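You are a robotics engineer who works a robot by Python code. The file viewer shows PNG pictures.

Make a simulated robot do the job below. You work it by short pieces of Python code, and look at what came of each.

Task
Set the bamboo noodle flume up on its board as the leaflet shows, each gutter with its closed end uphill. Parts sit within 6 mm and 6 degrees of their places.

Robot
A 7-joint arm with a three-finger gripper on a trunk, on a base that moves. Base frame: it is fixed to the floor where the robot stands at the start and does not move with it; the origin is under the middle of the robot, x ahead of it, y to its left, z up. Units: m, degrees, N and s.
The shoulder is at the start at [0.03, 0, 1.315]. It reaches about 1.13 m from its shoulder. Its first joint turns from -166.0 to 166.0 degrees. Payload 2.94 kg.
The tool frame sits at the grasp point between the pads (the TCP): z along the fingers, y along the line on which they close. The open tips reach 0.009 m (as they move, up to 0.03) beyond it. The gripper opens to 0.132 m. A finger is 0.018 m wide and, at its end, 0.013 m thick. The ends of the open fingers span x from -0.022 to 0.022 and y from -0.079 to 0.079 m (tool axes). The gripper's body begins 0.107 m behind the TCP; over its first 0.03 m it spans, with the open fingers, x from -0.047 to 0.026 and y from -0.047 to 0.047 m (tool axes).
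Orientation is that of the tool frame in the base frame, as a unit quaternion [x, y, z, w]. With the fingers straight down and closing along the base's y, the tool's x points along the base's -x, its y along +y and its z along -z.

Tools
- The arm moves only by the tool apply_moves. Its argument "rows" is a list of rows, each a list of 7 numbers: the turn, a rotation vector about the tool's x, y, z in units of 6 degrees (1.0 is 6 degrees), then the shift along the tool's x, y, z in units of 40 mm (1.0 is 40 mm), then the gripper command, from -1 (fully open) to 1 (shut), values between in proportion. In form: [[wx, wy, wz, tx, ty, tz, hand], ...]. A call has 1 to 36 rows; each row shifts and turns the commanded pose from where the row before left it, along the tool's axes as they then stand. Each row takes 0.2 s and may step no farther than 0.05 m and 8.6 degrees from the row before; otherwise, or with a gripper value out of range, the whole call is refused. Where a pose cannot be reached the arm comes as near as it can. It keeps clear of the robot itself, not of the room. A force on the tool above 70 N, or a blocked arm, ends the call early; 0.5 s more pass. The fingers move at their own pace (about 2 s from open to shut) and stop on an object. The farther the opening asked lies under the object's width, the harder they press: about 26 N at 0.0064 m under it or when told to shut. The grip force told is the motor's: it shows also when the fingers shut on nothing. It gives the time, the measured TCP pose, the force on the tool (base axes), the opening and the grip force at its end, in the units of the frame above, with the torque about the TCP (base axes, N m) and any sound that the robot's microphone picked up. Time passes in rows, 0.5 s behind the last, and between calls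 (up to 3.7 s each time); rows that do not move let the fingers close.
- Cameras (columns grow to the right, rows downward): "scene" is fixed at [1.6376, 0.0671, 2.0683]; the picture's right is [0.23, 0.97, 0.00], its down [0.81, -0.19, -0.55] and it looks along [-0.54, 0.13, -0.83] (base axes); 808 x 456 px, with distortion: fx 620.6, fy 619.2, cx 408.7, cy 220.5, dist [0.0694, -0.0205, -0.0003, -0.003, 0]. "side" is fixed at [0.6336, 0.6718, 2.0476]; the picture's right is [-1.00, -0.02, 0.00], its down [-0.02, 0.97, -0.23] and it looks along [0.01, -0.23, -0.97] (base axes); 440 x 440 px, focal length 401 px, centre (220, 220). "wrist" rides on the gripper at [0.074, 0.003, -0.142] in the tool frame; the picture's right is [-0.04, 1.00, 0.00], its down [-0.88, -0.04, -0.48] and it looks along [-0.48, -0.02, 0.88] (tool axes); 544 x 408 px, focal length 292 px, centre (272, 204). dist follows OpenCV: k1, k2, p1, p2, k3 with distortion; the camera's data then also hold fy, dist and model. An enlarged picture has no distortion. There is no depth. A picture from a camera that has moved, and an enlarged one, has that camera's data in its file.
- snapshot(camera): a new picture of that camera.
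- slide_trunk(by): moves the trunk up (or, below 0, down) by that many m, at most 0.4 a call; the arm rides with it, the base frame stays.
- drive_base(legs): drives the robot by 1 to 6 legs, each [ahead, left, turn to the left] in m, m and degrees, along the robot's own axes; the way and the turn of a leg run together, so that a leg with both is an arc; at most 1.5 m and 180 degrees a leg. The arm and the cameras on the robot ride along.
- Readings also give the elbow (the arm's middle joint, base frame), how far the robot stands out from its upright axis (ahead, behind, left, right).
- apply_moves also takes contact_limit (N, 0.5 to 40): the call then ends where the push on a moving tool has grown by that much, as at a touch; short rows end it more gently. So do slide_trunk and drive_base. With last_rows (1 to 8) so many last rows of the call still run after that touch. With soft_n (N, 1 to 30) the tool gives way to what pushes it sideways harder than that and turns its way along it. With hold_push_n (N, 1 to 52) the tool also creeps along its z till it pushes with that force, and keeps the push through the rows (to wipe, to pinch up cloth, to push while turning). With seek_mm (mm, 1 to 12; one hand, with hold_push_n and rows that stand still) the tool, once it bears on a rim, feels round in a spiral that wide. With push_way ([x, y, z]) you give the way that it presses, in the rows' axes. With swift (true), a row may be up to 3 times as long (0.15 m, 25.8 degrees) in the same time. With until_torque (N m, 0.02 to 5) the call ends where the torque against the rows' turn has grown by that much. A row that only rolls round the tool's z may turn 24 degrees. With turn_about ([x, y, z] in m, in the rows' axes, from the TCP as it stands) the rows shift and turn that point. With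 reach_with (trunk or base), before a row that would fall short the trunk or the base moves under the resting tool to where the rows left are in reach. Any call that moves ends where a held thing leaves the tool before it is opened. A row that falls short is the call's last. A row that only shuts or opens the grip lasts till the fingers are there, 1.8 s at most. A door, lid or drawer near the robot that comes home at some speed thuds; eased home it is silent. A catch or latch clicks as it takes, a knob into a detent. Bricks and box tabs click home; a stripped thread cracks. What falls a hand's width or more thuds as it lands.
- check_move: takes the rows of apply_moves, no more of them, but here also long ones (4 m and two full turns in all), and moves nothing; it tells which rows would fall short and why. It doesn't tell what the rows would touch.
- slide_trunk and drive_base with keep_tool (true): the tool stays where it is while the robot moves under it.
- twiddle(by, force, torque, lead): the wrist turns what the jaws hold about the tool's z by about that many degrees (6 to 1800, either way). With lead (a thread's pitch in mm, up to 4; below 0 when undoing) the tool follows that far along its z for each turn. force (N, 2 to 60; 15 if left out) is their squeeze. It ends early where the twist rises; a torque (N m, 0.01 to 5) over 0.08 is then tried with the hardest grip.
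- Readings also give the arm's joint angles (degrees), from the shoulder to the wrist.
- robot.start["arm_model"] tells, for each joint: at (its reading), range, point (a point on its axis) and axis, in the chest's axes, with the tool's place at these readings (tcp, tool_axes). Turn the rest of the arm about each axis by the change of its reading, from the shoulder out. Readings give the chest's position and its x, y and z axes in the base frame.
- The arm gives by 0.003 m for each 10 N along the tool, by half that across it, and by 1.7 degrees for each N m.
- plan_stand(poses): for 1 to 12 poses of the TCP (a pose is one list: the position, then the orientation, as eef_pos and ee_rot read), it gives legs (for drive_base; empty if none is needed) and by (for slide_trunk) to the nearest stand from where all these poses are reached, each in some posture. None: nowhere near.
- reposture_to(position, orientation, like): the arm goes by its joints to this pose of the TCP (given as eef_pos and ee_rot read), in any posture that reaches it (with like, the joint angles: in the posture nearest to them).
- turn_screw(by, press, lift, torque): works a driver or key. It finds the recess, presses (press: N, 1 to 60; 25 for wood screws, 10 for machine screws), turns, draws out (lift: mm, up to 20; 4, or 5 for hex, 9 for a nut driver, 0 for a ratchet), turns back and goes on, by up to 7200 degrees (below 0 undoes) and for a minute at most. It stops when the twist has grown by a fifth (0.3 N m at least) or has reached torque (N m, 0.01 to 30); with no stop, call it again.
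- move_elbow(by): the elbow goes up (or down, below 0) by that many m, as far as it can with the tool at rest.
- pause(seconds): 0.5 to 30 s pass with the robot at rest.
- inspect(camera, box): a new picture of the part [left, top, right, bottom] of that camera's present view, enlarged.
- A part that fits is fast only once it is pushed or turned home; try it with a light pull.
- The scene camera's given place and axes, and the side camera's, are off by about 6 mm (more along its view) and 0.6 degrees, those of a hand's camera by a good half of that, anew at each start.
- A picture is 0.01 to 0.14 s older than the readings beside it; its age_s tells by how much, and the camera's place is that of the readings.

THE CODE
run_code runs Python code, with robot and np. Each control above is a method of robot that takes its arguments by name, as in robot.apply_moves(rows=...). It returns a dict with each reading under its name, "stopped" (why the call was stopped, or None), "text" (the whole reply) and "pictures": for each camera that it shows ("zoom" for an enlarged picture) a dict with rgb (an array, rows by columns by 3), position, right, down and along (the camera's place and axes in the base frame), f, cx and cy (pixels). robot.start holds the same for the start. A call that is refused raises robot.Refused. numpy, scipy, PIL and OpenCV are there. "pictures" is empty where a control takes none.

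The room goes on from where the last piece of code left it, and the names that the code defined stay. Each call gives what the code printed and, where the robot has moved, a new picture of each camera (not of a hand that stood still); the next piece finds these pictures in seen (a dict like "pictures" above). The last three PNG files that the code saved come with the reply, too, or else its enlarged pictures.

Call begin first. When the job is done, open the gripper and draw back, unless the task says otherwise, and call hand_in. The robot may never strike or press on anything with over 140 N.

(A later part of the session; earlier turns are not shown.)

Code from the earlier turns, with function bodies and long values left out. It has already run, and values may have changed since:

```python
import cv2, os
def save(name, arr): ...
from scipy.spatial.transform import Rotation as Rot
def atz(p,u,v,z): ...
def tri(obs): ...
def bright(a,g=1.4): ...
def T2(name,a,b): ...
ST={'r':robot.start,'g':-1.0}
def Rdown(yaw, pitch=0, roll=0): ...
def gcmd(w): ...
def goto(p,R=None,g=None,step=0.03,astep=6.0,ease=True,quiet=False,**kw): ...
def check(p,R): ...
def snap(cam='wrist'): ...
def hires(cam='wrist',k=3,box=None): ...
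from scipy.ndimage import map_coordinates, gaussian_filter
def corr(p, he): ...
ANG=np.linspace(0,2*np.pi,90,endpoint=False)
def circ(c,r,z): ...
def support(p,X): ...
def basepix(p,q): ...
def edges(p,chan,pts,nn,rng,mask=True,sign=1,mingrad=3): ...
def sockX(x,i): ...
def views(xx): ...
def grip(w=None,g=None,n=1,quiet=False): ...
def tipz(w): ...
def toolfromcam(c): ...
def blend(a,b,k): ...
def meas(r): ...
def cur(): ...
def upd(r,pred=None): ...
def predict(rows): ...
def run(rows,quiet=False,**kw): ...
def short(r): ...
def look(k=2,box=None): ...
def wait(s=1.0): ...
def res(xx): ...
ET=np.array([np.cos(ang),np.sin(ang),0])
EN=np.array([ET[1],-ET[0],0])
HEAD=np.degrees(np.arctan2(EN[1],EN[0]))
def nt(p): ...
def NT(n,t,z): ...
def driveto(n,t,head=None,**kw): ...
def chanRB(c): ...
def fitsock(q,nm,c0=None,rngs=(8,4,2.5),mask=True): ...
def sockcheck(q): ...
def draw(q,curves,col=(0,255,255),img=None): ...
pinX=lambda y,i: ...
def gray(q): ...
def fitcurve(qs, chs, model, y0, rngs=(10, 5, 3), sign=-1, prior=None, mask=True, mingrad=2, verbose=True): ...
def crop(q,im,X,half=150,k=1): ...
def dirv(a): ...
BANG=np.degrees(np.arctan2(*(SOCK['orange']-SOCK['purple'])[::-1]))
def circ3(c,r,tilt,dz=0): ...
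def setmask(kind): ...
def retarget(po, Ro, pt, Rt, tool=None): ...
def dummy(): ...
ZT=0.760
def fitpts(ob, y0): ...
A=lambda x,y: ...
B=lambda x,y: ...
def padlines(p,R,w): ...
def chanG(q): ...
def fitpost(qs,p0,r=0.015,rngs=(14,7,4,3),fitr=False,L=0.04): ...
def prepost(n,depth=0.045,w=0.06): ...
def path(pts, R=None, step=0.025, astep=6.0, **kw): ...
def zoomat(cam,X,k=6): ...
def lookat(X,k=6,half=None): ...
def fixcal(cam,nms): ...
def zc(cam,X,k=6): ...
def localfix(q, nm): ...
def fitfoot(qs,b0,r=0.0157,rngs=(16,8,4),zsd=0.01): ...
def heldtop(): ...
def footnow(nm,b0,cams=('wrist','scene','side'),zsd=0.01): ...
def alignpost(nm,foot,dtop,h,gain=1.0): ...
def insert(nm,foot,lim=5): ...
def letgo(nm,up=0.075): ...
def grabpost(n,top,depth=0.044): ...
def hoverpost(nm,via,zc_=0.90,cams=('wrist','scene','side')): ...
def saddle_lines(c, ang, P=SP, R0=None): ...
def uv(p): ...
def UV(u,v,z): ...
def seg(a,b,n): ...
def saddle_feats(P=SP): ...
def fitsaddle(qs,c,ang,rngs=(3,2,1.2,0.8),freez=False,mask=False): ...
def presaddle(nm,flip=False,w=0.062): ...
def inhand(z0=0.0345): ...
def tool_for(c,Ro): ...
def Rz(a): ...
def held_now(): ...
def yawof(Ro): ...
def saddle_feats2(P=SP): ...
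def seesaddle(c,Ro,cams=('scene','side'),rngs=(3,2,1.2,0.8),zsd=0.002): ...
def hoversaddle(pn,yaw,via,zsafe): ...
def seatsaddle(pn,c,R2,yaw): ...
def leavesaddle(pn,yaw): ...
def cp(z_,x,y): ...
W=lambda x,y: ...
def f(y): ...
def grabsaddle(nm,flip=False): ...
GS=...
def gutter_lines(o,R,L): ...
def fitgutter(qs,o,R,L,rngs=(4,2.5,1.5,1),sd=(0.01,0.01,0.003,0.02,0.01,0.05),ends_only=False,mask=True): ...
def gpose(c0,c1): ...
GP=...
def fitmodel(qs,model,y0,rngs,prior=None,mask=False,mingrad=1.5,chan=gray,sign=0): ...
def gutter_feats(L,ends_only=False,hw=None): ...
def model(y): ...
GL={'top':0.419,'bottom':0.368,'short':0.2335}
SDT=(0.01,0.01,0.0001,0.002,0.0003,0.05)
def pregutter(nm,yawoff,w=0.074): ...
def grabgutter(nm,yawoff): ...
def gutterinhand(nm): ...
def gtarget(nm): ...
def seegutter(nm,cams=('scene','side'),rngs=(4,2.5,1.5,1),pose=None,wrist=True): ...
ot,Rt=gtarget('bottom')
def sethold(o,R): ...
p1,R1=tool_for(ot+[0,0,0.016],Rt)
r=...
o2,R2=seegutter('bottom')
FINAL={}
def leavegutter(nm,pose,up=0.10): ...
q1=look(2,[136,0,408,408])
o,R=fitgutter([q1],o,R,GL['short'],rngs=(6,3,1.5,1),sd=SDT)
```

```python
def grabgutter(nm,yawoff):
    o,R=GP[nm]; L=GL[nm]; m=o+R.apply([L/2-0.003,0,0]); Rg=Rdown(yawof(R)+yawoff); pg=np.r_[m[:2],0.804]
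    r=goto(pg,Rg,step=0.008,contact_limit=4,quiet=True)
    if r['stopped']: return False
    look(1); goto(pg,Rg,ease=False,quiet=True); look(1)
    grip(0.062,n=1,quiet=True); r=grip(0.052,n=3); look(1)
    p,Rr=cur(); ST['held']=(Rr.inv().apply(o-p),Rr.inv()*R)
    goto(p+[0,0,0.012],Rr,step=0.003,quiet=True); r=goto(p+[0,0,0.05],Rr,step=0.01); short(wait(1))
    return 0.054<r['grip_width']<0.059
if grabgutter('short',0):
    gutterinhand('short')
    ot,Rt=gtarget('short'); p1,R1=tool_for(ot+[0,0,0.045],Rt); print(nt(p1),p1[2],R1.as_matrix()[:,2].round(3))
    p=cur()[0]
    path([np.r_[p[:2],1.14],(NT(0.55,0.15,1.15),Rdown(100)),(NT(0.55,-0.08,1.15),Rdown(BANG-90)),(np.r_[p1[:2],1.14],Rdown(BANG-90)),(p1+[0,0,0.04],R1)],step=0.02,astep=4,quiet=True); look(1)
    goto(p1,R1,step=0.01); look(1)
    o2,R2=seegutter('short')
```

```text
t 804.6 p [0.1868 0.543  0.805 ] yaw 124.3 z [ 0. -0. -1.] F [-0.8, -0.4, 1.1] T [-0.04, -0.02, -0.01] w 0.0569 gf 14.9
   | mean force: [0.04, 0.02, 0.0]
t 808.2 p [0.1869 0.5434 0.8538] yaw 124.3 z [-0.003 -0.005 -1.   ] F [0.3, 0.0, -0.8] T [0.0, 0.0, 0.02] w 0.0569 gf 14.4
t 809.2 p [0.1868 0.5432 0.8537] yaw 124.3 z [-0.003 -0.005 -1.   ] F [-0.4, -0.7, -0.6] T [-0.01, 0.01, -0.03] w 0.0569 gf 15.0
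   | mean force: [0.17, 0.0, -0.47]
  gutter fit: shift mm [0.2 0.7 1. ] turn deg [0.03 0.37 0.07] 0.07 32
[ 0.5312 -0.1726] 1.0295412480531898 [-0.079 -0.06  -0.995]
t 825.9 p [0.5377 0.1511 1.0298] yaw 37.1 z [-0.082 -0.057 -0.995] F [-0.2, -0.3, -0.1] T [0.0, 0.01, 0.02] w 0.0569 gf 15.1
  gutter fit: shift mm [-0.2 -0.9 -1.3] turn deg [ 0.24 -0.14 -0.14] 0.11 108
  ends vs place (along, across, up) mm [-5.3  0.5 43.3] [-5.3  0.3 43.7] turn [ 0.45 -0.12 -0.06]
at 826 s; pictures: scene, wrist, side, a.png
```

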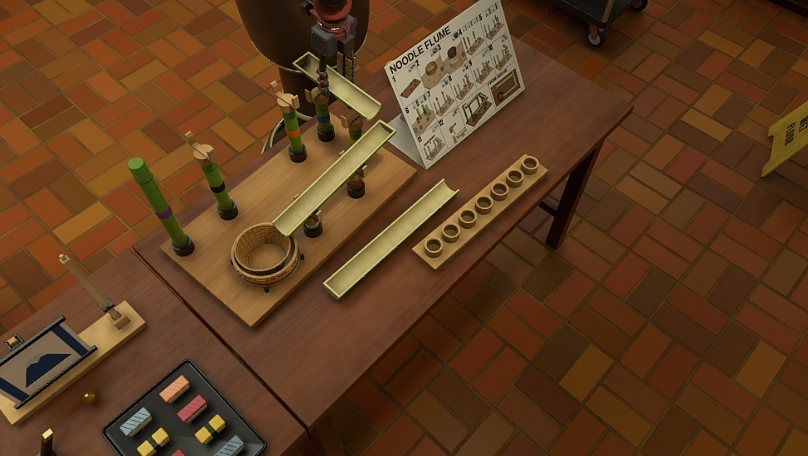

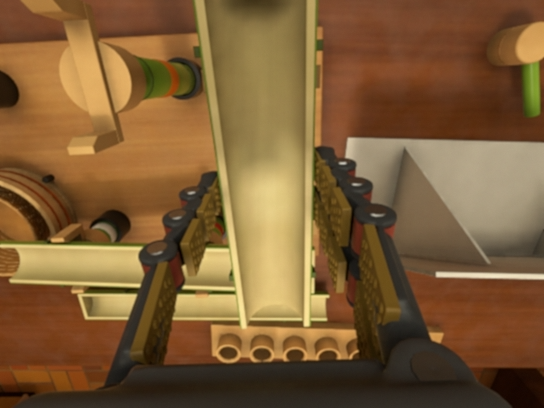

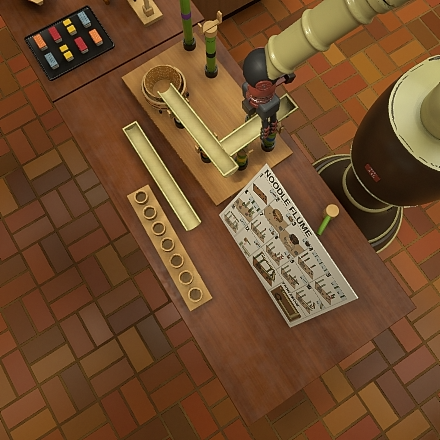

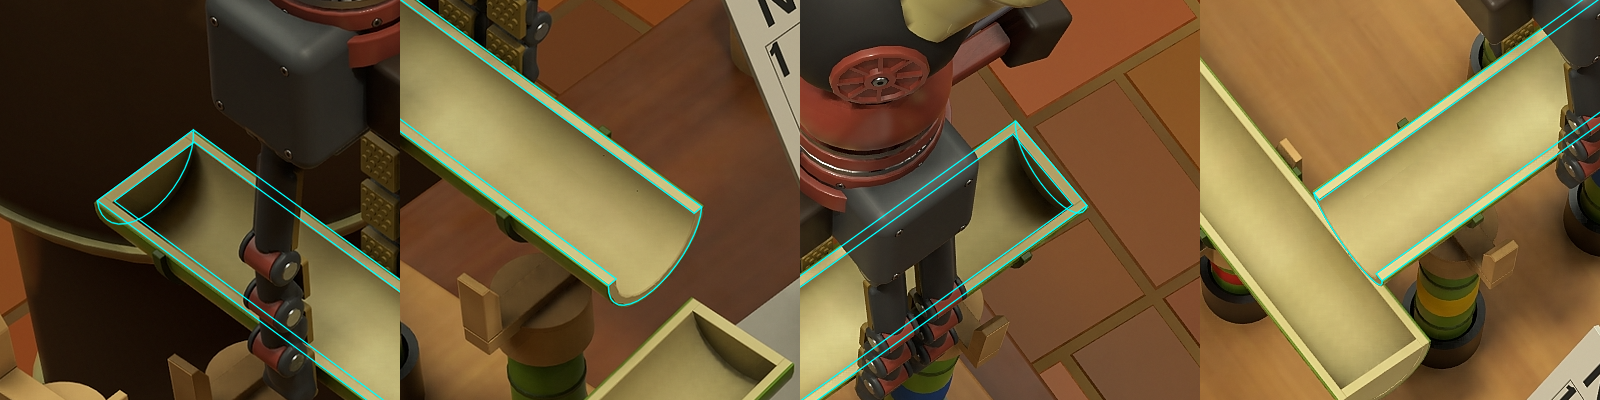

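```python
def seatgutter(nm,o2,R2):
    ot,Rt=gtarget(nm); ot=ot+Rt.apply([-0.0005,0,0])
    sethold(o2,R2)
    p1,R1=tool_for(ot+[0,0,0.02],Rt); r=goto(p1,R1,step=0.003,astep=1,ease=False,contact_limit=3,quiet=True); look(1)
    if r['stopped']: return seegutter(nm)
    o2,R2=seegutter(nm); sethold(o2,R2)
    p1,R1=tool_for(ot+[0,0,0.015],Rt); r=goto(p1,R1,step=0.002,ease=False,contact_limit=3,quiet=True)
    if not r['stopped']: r=goto(p1-[0,0,0.021],R1,step=0.0015,ease=False,contact_limit=3)
    look(1); o2,R2=seegutter(nm); short(wait(1)); return o2,R2
o2,R2=seatgutter('short',o2,R2)
```

```text
gutter fit: shift mm [ 0.7  0.3 -0.8] turn deg [-0.11  0.04 -0.05] 0.12 112
  ends vs place (along, across, up) mm [-1.6  0.6 20.2] [-1.6  0.1 19.6] turn [-0.12  0.13 -0.13]
t 832.1 p [0.5366 0.1511 0.9845] yaw 37.0 z [-0.081 -0.067 -0.994] F [0.3, 0.4, -0.4] T [-0.02, 0.0, 0.03] w 0.0569 gf 15.0
   | stopped in row 13: the force on the tool changed by as much as was asked; the commanded pose now lies on the row's line, as far along as the tool got
  gutter fit: shift mm [ 0.2 -0.8  0.3] turn deg [-0.06 -0.11  0.08] 0.1 111
  ends vs place (along, across, up) mm [-0.8 -0.2 -0.7] [-0.8 -0.7 -1.3] turn [-0.24  0.13 -0.11]
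t 833.1 p [0.5366 0.1511 0.9845] yaw 37.0 z [-0.081 -0.067 -0.994] F [0.2, -0.2, 0.6] T [0.0, 0.01, -0.02] w 0.0569 gf 14.9
   | mean force: [0.3, -0.15, -0.45]
at 833 s; pictures: scene, wrist, side, a.png
```

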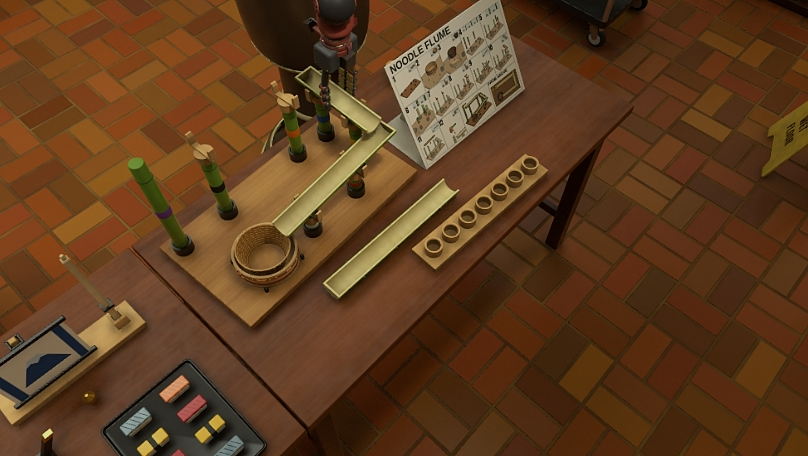

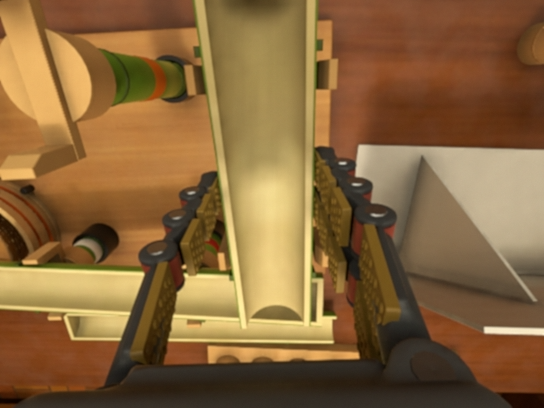

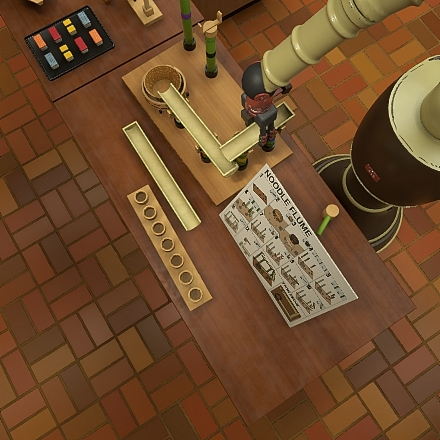

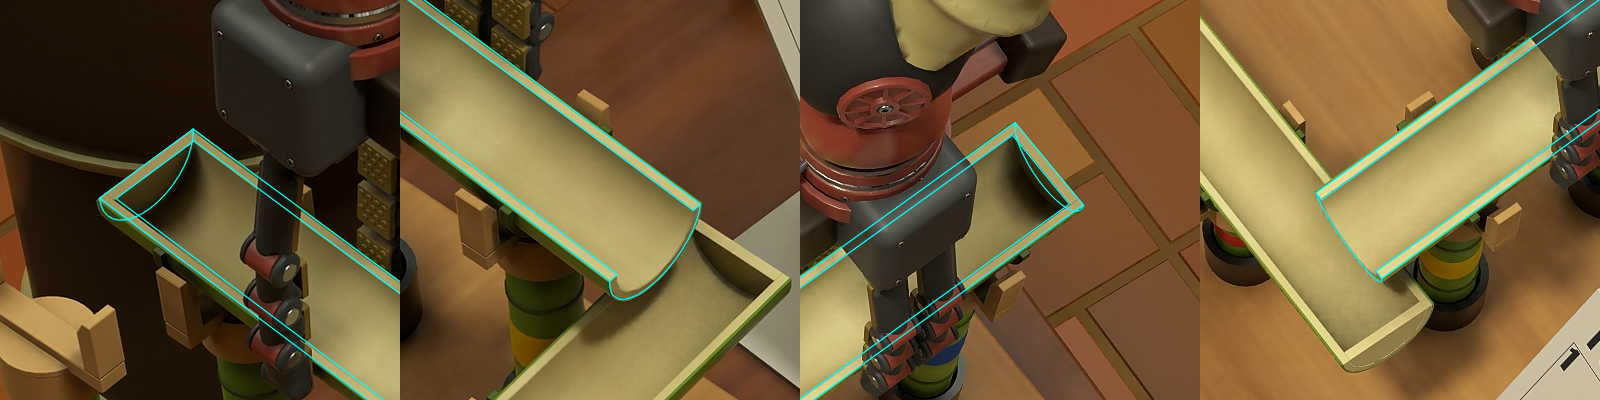

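```python
leavegutter('short',(o2,R2),up=0.13)
path([(NT(0.70,0.0,1.2),Rdown(HEAD+45))],quiet=True)
r=driveto(0.06,-0.17); look(1)
o,R=GP['top']
path([(NT(0.825,-0.29,1.15),Rdown(yawof(R))),NT(0.825,-0.29,1.0)],quiet=True)
setmask(0.074); q1=look(2,[136,0,408,408])
o,R=fitgutter([q1],o,R,GL['top'],rngs=(4,3,1.5,1),sd=(0.001,)+SDT[1:]); 
pregutter('top',0,w=0.072)
```

```text
t 845.8 p [0.7132 0.1563 1.2003] yaw 78.7 z [ 0.  0. -1.] F [0.0, 0.6, 0.2] T [-0.04, -0.04, 0.02] w 0.0736 gf 0.0
base n,t [ 0.0583 -0.1669] head 34.1 out [0.676, 0.279, 0.277, 0.27]
  gutter fit: shift mm [-0.3 -0.9  0. ] turn deg [-0.   -0.   -0.02] 0.18 42
  gutter fit: shift mm [-1.6 -0.5  0. ] turn deg [-0.04 -0.   -0.11] 0.14 44
[9.4, 53.9, 24.2, 54.5, 0.4, 47.1, -99.7] [0.538, 0.0796, 1.3946]
at 853 s; pictures: scene, wrist, side, a.png
```

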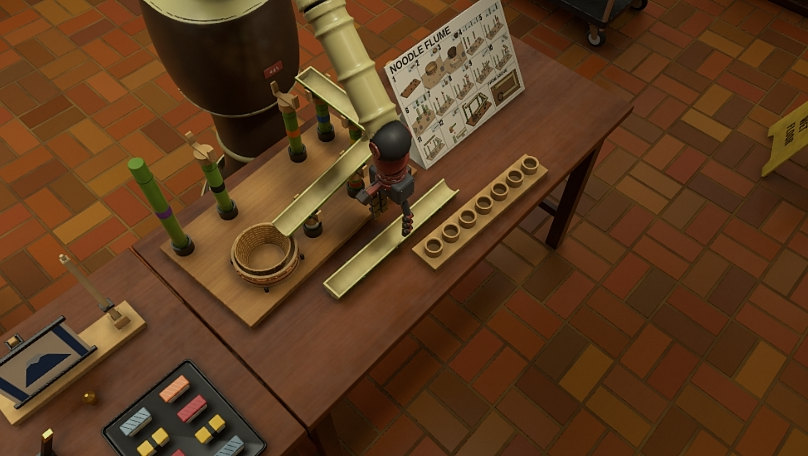

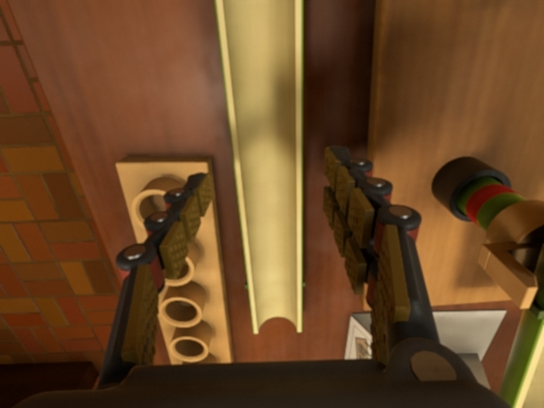

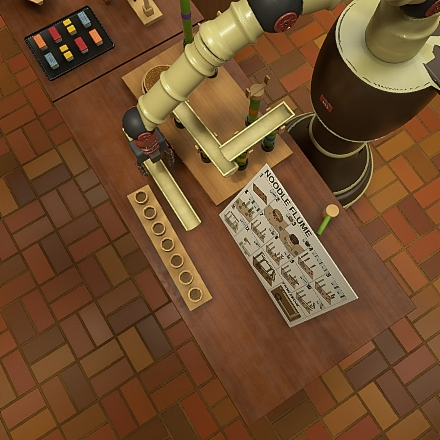

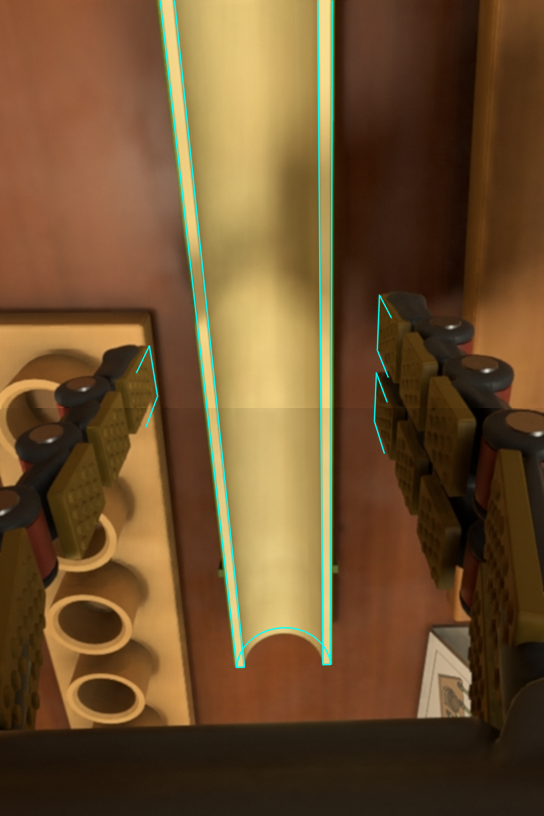

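```python
if grabgutter('top',0):
    gutterinhand('top')
    ot,Rt=gtarget('top'); p1,R1=tool_for(ot+[0,0,0.045],Rt); print(nt(p1),p1[2],R1.as_matrix()[:,2].round(3))
    p=cur()[0]
    path([np.r_[p[:2],1.17],(NT(0.62,-0.38,1.18),Rdown(BANG)),(np.r_[p1[:2],1.18],R1),(p1+[0,0,0.035],R1)],step=0.02,astep=4,quiet=True); look(1)
    goto(p1,R1,step=0.01); look(1)
    o2,R2=seegutter('top'); print(ST['r']['joint angles'])
```

```text
t 859.1 p [0.8434 0.2206 0.8041] yaw 124.1 z [ 0.002 -0.001 -1.   ] F [0.2, -0.2, 2.7] T [0.05, 0.02, -0.05] w 0.0566 gf 14.7
   | mean force: [-0.15, 0.05, 0.51]
t 862.8 p [0.8456 0.2209 0.853 ] yaw 124.1 z [ 0.001 -0.003 -1.   ] F [-0.1, 0.0, -1.5] T [-0.01, -0.02, 0.01] w 0.0566 gf 14.9
t 863.8 p [0.8455 0.2207 0.8534] yaw 124.1 z [ 0.001 -0.003 -1.   ] F [0.4, 0.2, -1.6] T [0.01, 0.03, -0.02] w 0.0566 gf 14.4
   | mean force: [-0.07, 0.06, -1.27]
  gutter fit: shift mm [ 0.  -1.1 -1.3] turn deg [ 0.01 -0.2   0.21] 0.05 18
[ 0.4729 -0.397 ] 1.0988083246622091 [ 0.066 -0.09  -0.994]
t 876.6 p [ 0.6132 -0.0662  1.1001] yaw 127.1 z [ 0.064 -0.09  -0.994] F [0.1, -0.3, -1.3] T [0.03, 0.02, 0.01] w 0.0566 gf 14.7
  gutter fit: shift mm [1.9 0.  0.3] turn deg [ 0.37  0.29 -0.05] 0.06 95
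  ends vs place (along, across, up) mm [-2.2  0.5 46.4] [-2.3 -0.2 44.5] turn [ 0.31  0.26 -0.1 ]
[27.6, -5.5, 35.6, 108.9, -8.9, 37.9, -113.9]
at 877 s; pictures: scene, wrist, side, a.png
```

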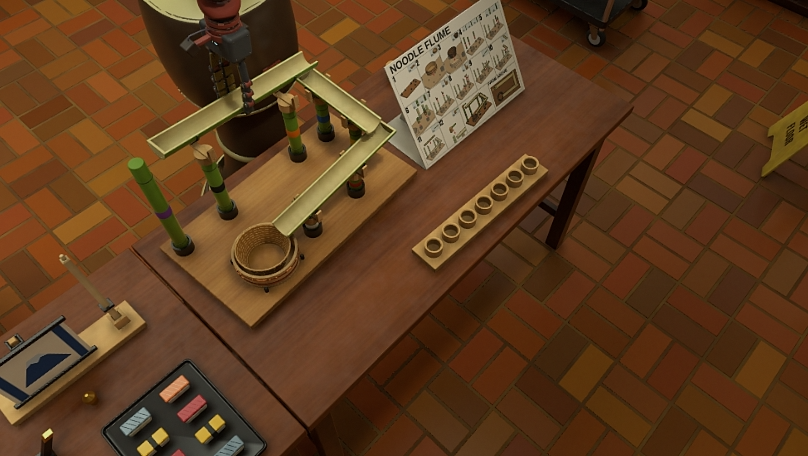

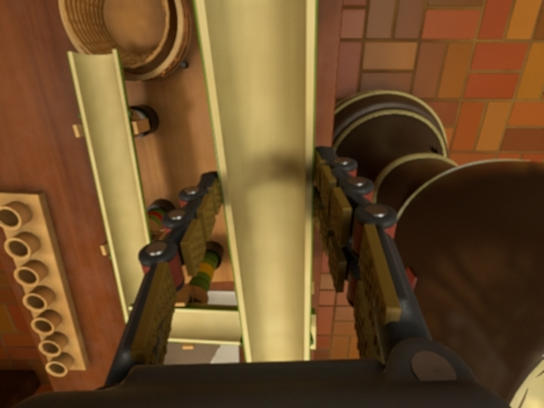

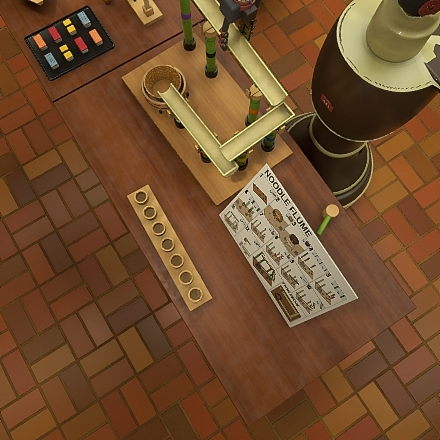

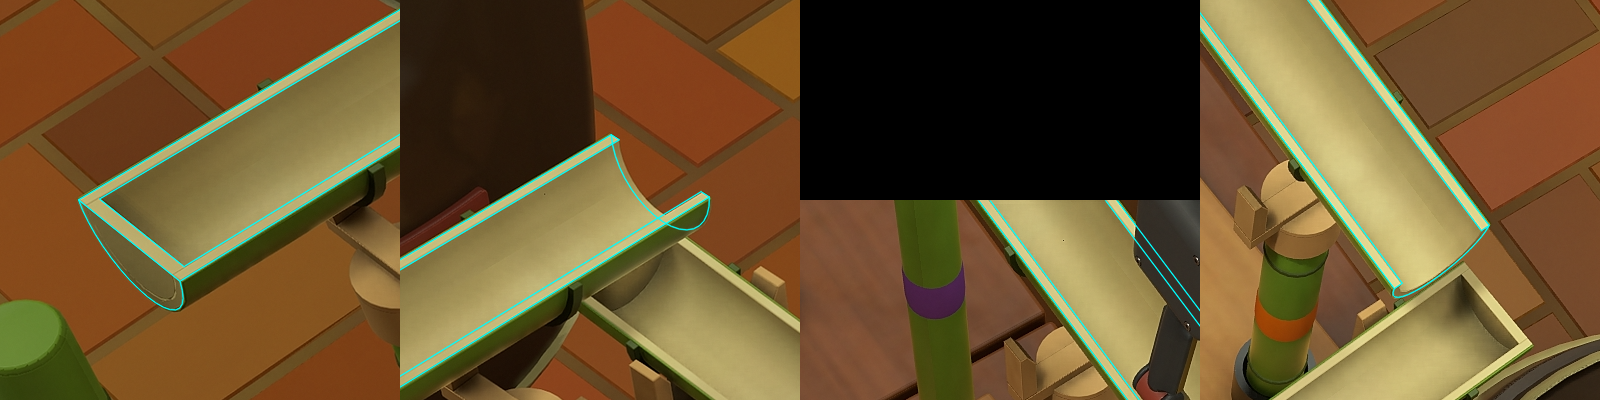

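```python
o2,R2=seatgutter('top',o2,R2)
```

```text
gutter fit: shift mm [0.6 0.2 0.1] turn deg [ 0.01 -0.01 -0.02] 0.06 99
  ends vs place (along, across, up) mm [-2.4  0.4 20.5] [-2.4 -0.5 21.3] turn [-0.06 -0.11 -0.13]
t 883.1 p [ 0.6166 -0.07    1.0529] yaw 127.1 z [ 0.067 -0.08  -0.995] F [-0.1, 0.2, -0.8] T [-0.01, 0.0, 0.04] w 0.0566 gf 14.8
   | stopped in row 14: the force on the tool changed by as much as was asked; the commanded pose now lies on the row's line, as far along as the tool got
  gutter fit: shift mm [ 0.  -0.2 -1.5] turn deg [-0.08  0.06 -0.  ] 0.06 102
  ends vs place (along, across, up) mm [-1.9 -0.1 -1.7] [-1.9 -1.1 -1.5] turn [-0.12 -0.02 -0.14]
t 884.1 p [ 0.6166 -0.0699  1.0529] yaw 127.1 z [ 0.067 -0.08  -0.995] F [0.4, 0.5, -0.5] T [-0.02, 0.01, 0.01] w 0.0566 gf 14.7
   | mean force: [-0.12, 0.16, -1.07]
at 884 s; pictures: scene, wrist, side, a.png
```

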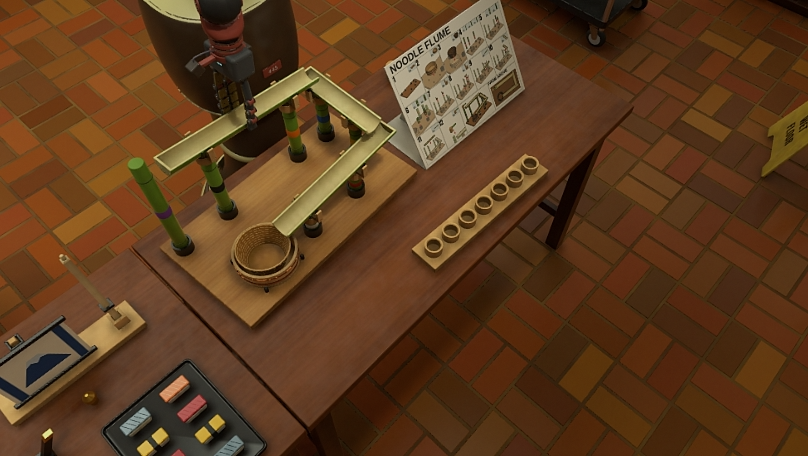

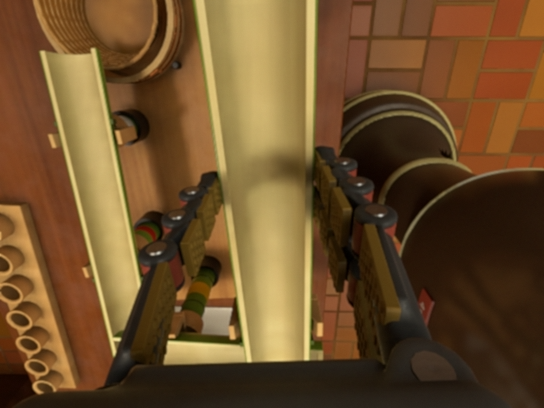

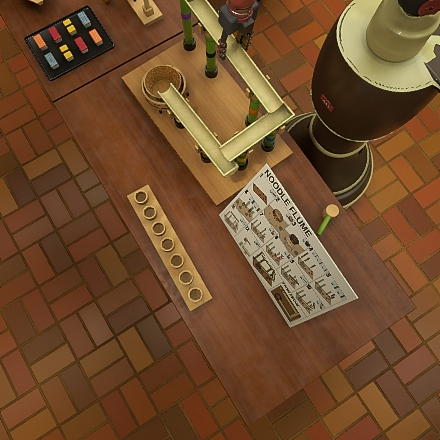

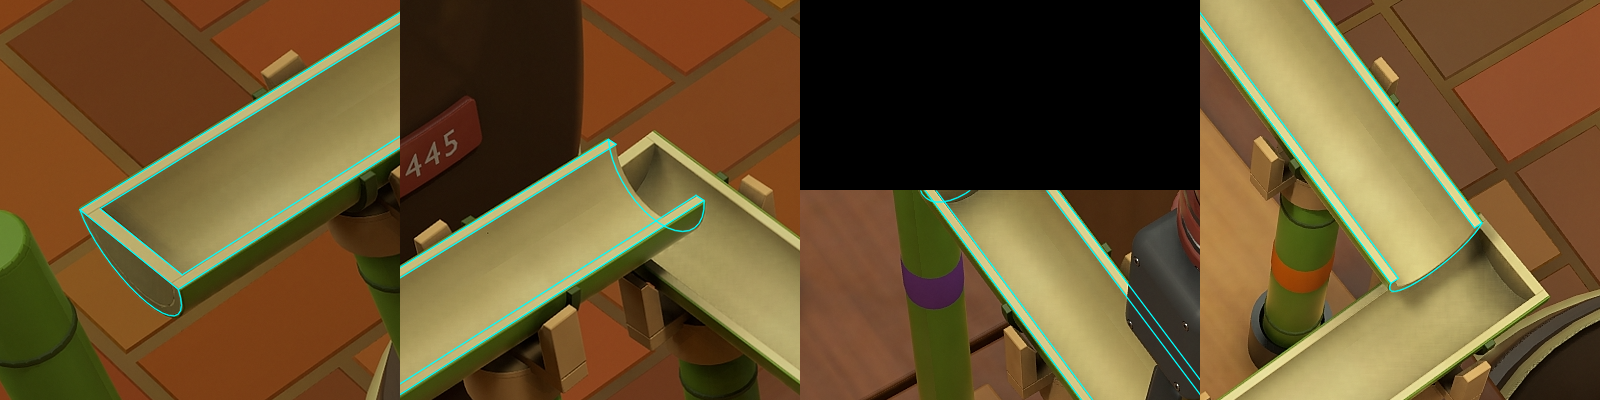

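```python
p,R=cur(); goto(p+Rt.apply([0.0015,0.0003,-0.0003]),R,step=0.001,ease=False,contact_limit=3)
leavegutter('top',(o2,R2),up=0.09)
path([(NT(0.50,-0.15,1.2),Rdown(HEAD+30)),(NT(0.46,0.10,1.15),Rdown(HEAD))],quiet=True)
FINAL['top']=seegutter('top',pose=(o2,R2)); os.rename('a.png','b.png')
FINAL['short']=seegutter('short',pose=gtarget('short'))
```

```text
t 885.4 p [ 0.6148 -0.0695  1.0522] yaw 127.1 z [ 0.067 -0.08  -0.995] F [-1.1, 0.3, -1.7] T [-0.02, -0.02, -0.01] w 0.0566 gf 15.0
   | stopped in row 2: the force on the tool changed by as much as was asked; the commanded pose now lies on the row's line, as far along as the tool got
  gutter fit: shift mm [ 1.7  0.6 -0.1] turn deg [ 0.07 -0.   -0.14] 0.07 106
  ends vs place (along, across, up) mm [-0.2  1.1 -1.8] [-0.2 -1.  -1.7] turn [-0.05 -0.02 -0.29]
  gutter fit: shift mm [-0.3 -1.4 -1.5] turn deg [ 0.   -0.17 -0.16] 0.05 90
  ends vs place (along, across, up) mm [-0.3 -1.1 -1.8] [-0.3 -1.7 -1.1] turn [ 0.   -0.17 -0.16]
at 899 s; pictures: scene, wrist, side, b.png, a.png
```

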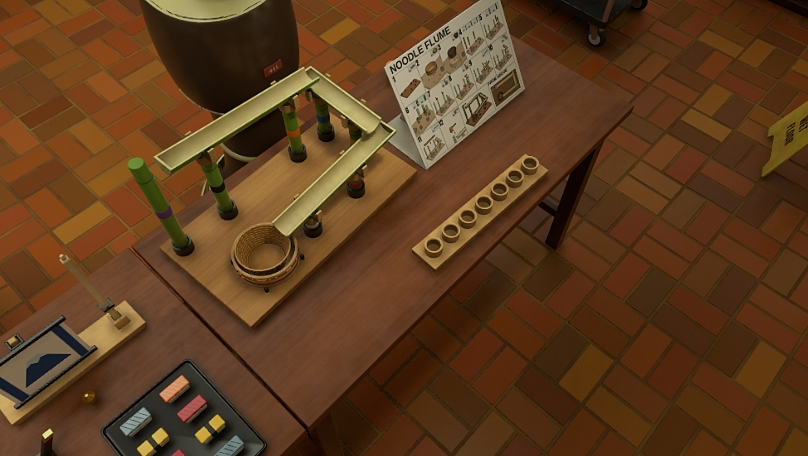

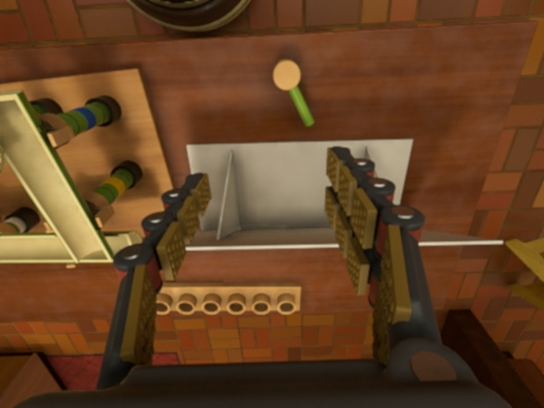

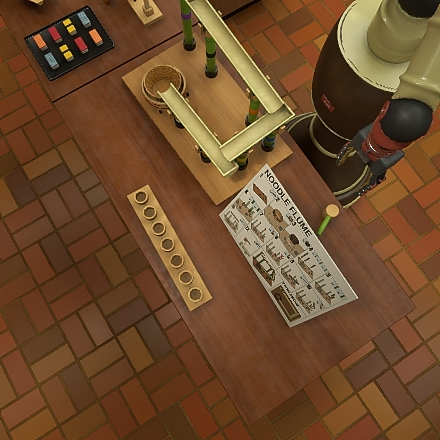

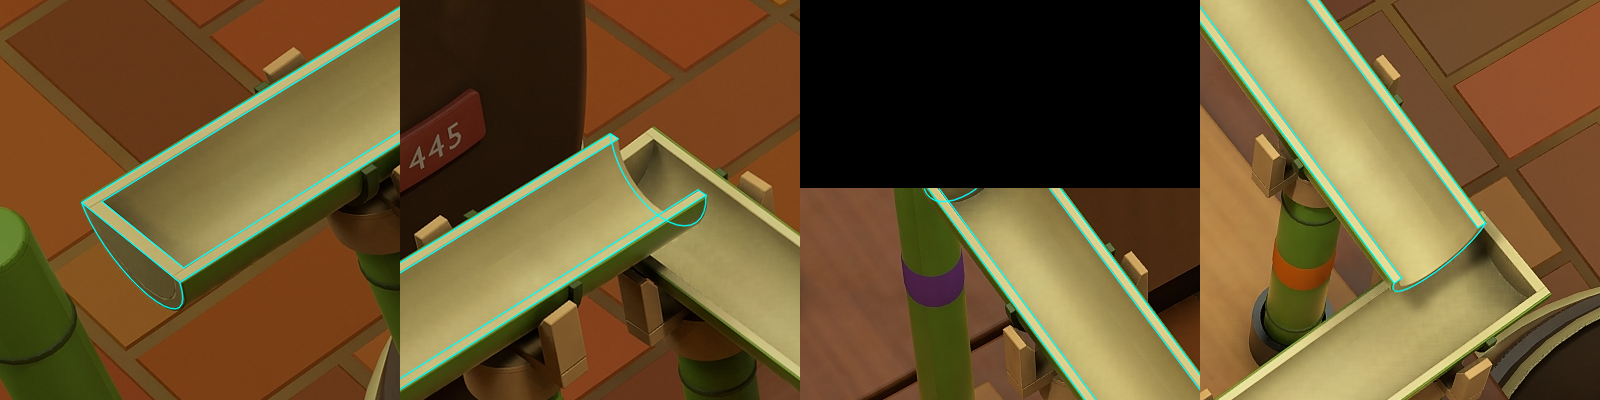

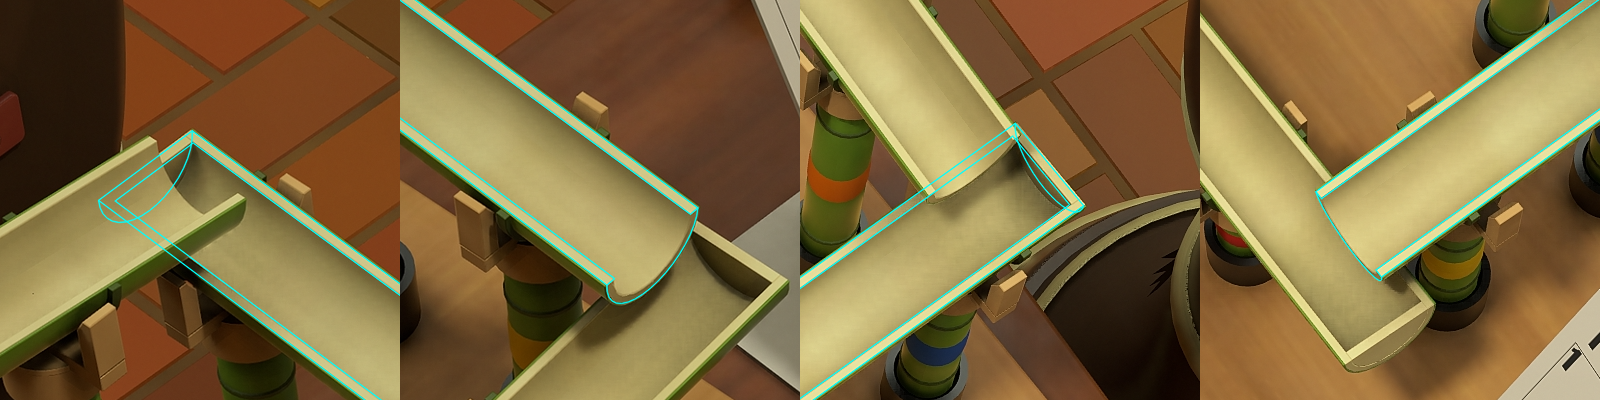

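```python
setmask(0.074)
sp0=atz(look(1),287,74,0.81); print(sp0,nt(sp0))
goto(np.r_[sp0[:2],0.95]+0.0*EN,Rdown(HEAD+20),step=0.02,quiet=True); qa=lookat(sp0+0.03*dirv(57),4,(68,76))
goto(np.r_[sp0[:2],0.93]-0.02*EN+0.03*ET,Rdown(HEAD-60),step=0.02,quiet=True); qb=lookat(sp0+0.03*dirv(57),4,(68,76))
zs=zc('side',sp0+0.03*dirv(57))
save('a.png',np.hstack([qa['rgb'],qb['rgb'],cv2.resize(zs['rgb'],(608,608),interpolation=cv2.INTER_CUBIC)]))
```

```text
[0.2824 0.3396 0.81  ] [0.4233 0.1261]
at 906 s; pictures: scene, wrist, side, a.png
```

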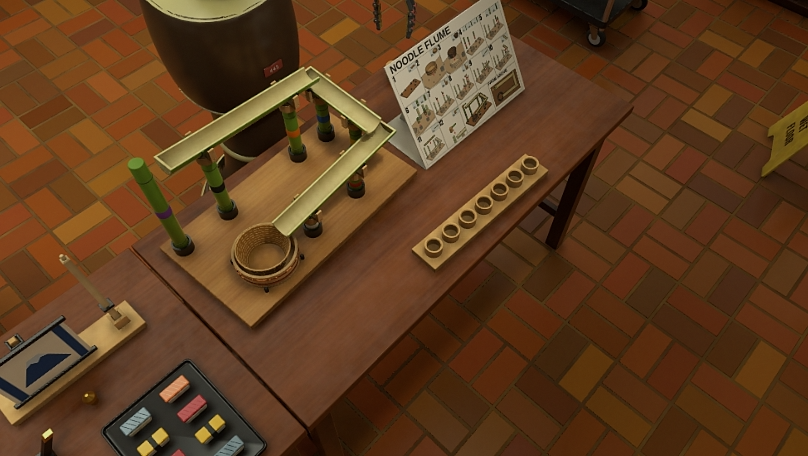

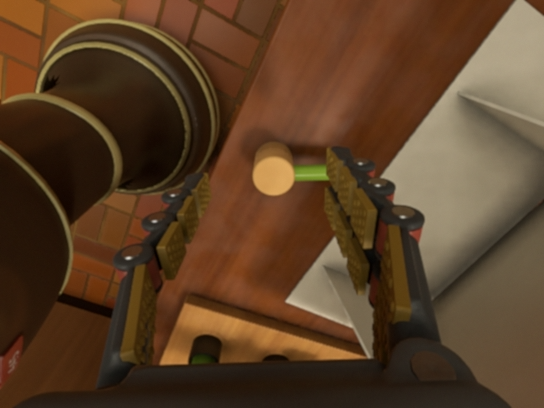

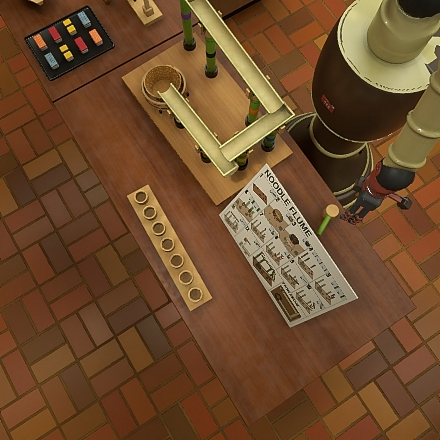

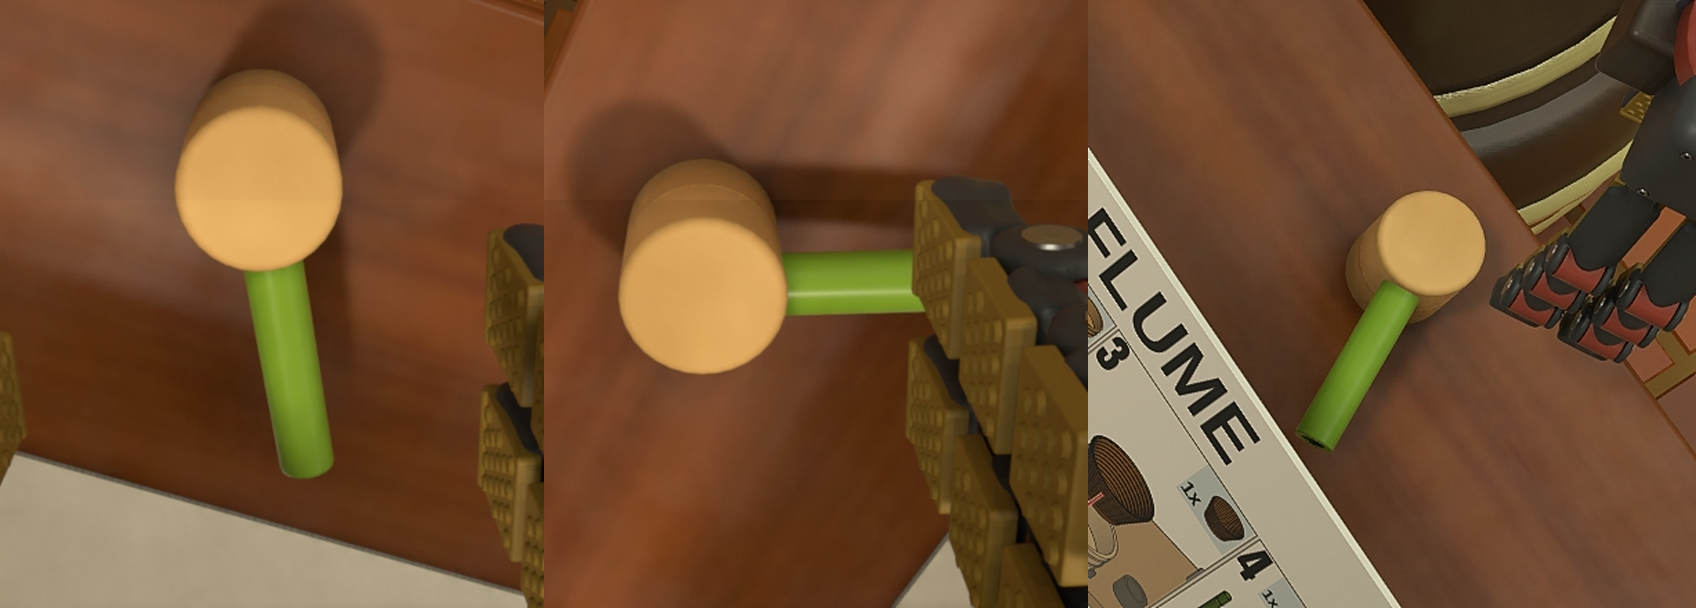

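```python
Zs=lambda x,y:(zs,(x-1088)*440/608,y*440/608)
T,e=tri([(qa,259,188),(qb,703-544,294),Zs(1431,241)]); print(T,e)
Tip,e=tri([(qa,307,465),Zs(1314,440)]); print(Tip,e,np.linalg.norm((Tip-T)[:2]),np.degrees(np.arctan2(*(Tip-T)[1::-1])))
SO={'r':0.0208,'h':T[2]-ZT,'zt':Tip[2]-ZT,'lt':0.088,'rt':0.0075}
def spout_lines(c,R,P=SO):
    Ls=[circ([0,0],P['r'],0),circ([0,0],P['r'],P['h']-0.001)]
    for s in(1,-1): Ls.append(np.array([[P['r'],s*P['rt'],P['zt']],[P['lt'],s*P['rt'],P['zt']]]))
    Ls.append(np.c_[np.full(90,P['lt']),P['rt']*np.cos(ANG),P['zt']+P['rt']*np.sin(ANG)])
    return [np.array(c)+R.apply(l) for l in Ls]
c=np.r_[T[:2],ZT]; ang=np.degrees(np.arctan2(*(Tip-T)[1::-1]))
save('a.png',np.hstack([draw(qa,spout_lines(c,Rz(ang))),draw(qb,spout_lines(c,Rz(ang))),cv2.resize(draw(zs,spout_lines(c,Rz(ang))),(608,608))]))
```

```text
[0.2838 0.3393 0.8066] [0.7, 1.6, 1.8]
[0.3275 0.4143 0.7929] [0.9, 0.9] 0.08687585948721888 59.76934101699402
at 906 s; pictures: a.png
```

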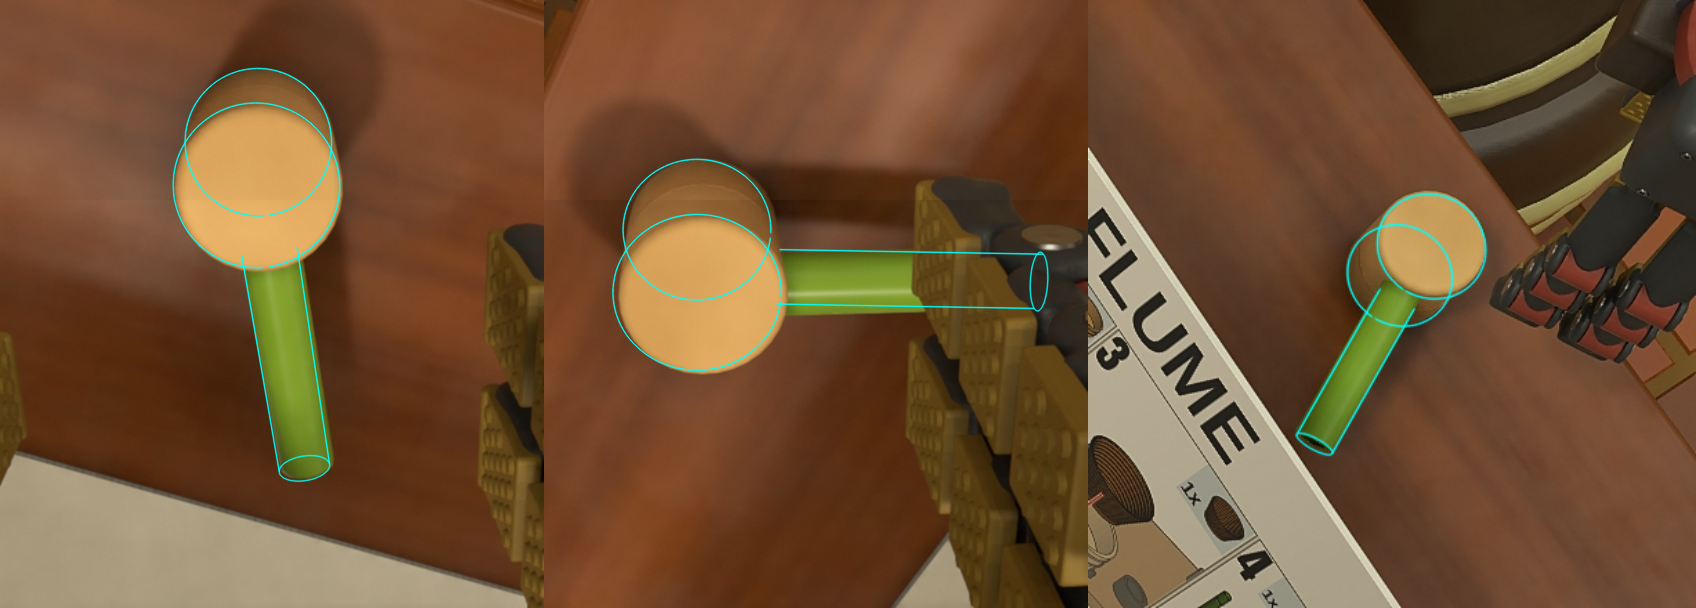

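```python
SO.update(h=0.047,zt=0.034,lt=0.087,rt=0.0072)
def spout_feats(P=SO):
    F=[]
    for a0,a1 in((30,90),(90,150),(-90,-30),(-150,-90)):
        th=np.radians(np.linspace(a0,a1,7)); F.append(np.c_[(P['r']-0.0002)*np.cos(th),(P['r']-0.0002)*np.sin(th),np.full(7,P['h']-0.0012)])
    for s in(1,-1): F.append(seg([0.034,s*P['rt'],P['zt']+0.002],[0.08,s*P['rt'],P['zt']-0.001],10))
    return F
PF=spout_feats()
def chanS(q): a=q['rgb'].astype(float); return gaussian_filter(a[...,1],0.7)
def fitspout(qs,c,R,rngs=(3,2,1.2),zsd=0.0005):
    model=lambda y:[y[:3]+(Rot.from_euler('z',y[3])*R).apply(f) for f in PF]
    y,m,n=fitmodel(qs,model,np.r_[c,0],rngs,prior=lambda y:[(y[2]-c[2])/zsd*0.3],chan=chanS)
    R2=Rot.from_euler('z',y[3])*R; print('  spout shift',((y[:3]-c)*1000).round(1),'heading',round(yawof(R2),1),m,n); return y[:3],R2
c,Rs=fitspout([qa],c,Rz(ang),zsd=0.0001)
goto(np.r_[c[:2],0.875],Rdown(yawof(Rs)),g=gcmd(0.062),step=0.015,quiet=True)
q=look(3,[182,90,362,290]); c,Rs=fitspout([q],c,Rs,zsd=0.0001)
save('a.png',draw(q,spout_lines(c,Rs)+padlines(*cur(),0.062)))
```

```text
spout shift [0.1 0.9 0. ] heading 59.5 0.17 37
  spout shift [0.4 1.1 0. ] heading 59.4 0.18 38
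at 910 s; pictures: scene, wrist, side, a.png
```

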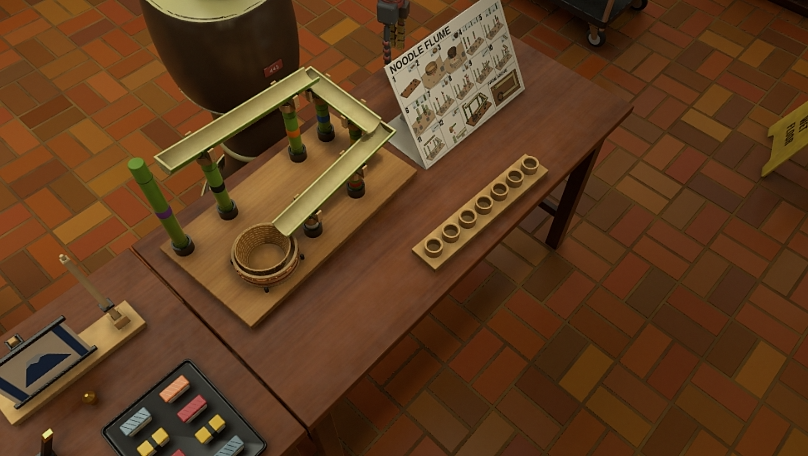

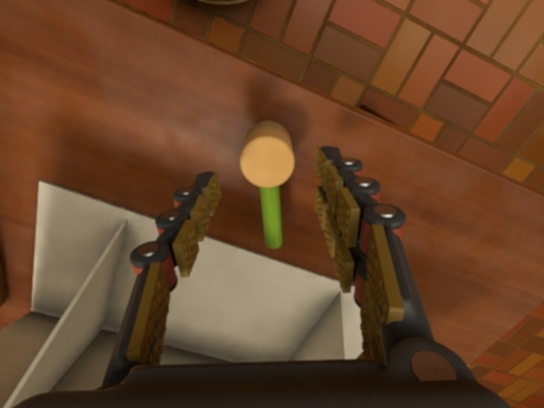

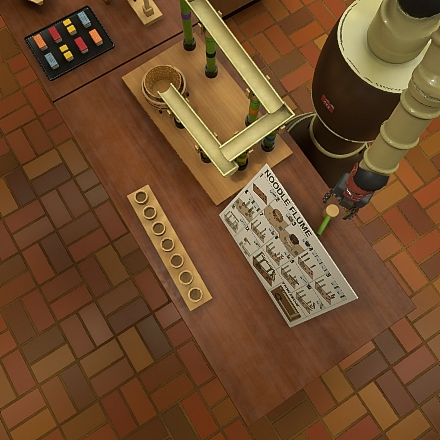

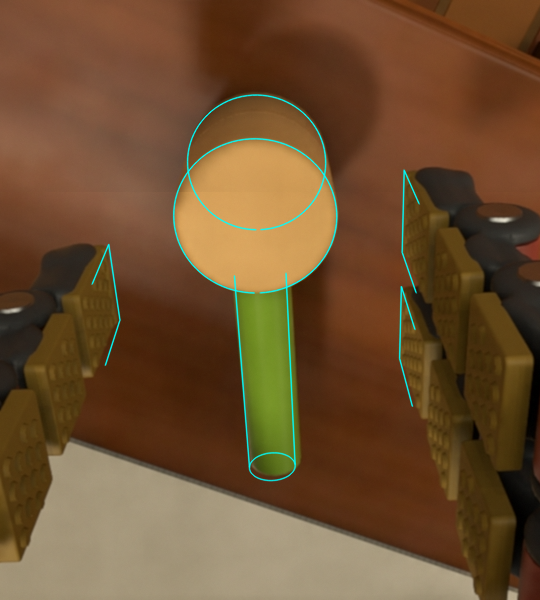

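```python
Rg=Rdown(60.2); pg=np.r_[c[:2],0.799]
r=goto(pg,Rg,step=0.008,contact_limit=4,quiet=True)
if not r['stopped']:
    q=look(3,[182,90,362,290]); c,Rs=fitspout([q],c,Rs,zsd=0.0001); pg[:2]=c[:2]
    goto(pg,Rg,ease=False,quiet=True)
    grip(0.046,n=1,quiet=True); r=grip(0.0365,n=3); look(1)
    p,R=cur(); zh=p[2]-ZT
    goto(p+[0,0,0.012],R,step=0.003,quiet=True); r=goto(p+[0,0,0.06],R,step=0.01)
def chanS(q):
    a=q['rgb'].astype(float); return gaussian_filter(a[...,1]*1.5-a[...,0]*0.9,0.7)
def spoutinhand(zh):
    q=look(3,[182,90,362,330]); p,R=toolfromcam(q['raw'])
    R0=R*Rot.from_euler('y',180,degrees=True)
    c,Rs=fitspout([q],p+R.apply([0,0,zh]),R0,zsd=0.001)
    ST['held']=(R.inv().apply(c-p),R.inv()*Rs); print('  in hand',(ST['held'][0]*1000).round(1),np.degrees((R0.inv()*Rs).as_rotvec()).round(1))
    save('a.png',draw(q,spout_lines(c,Rs)))
spoutinhand(zh)
```

```text
spout shift [-0.3 -2.   0. ] heading 60.9 0.08 34
t 916.7 p [0.285  0.3399 0.7997] yaw 60.4 z [ 0.001  0.003 -1.   ] F [0.4, -0.2, 1.1] T [-0.03, -0.04, 0.01] w 0.041 gf 15.0
   | mean force: [-0.17, 0.11, 0.93]
t 920.2 p [0.2844 0.3388 0.8592] yaw 60.4 z [ 0.001  0.003 -1.   ] F [0.3, -0.2, 0.4] T [0.0, 0.0, -0.01] w 0.041 gf 14.8
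  spout shift [ 0.5 -0.   1.6] heading 60.5 0.14 43
  in hand [-0.2 -0.4 38.7] [-0.  0. -0.]
at 920 s; pictures: scene, wrist, side, a.png
```

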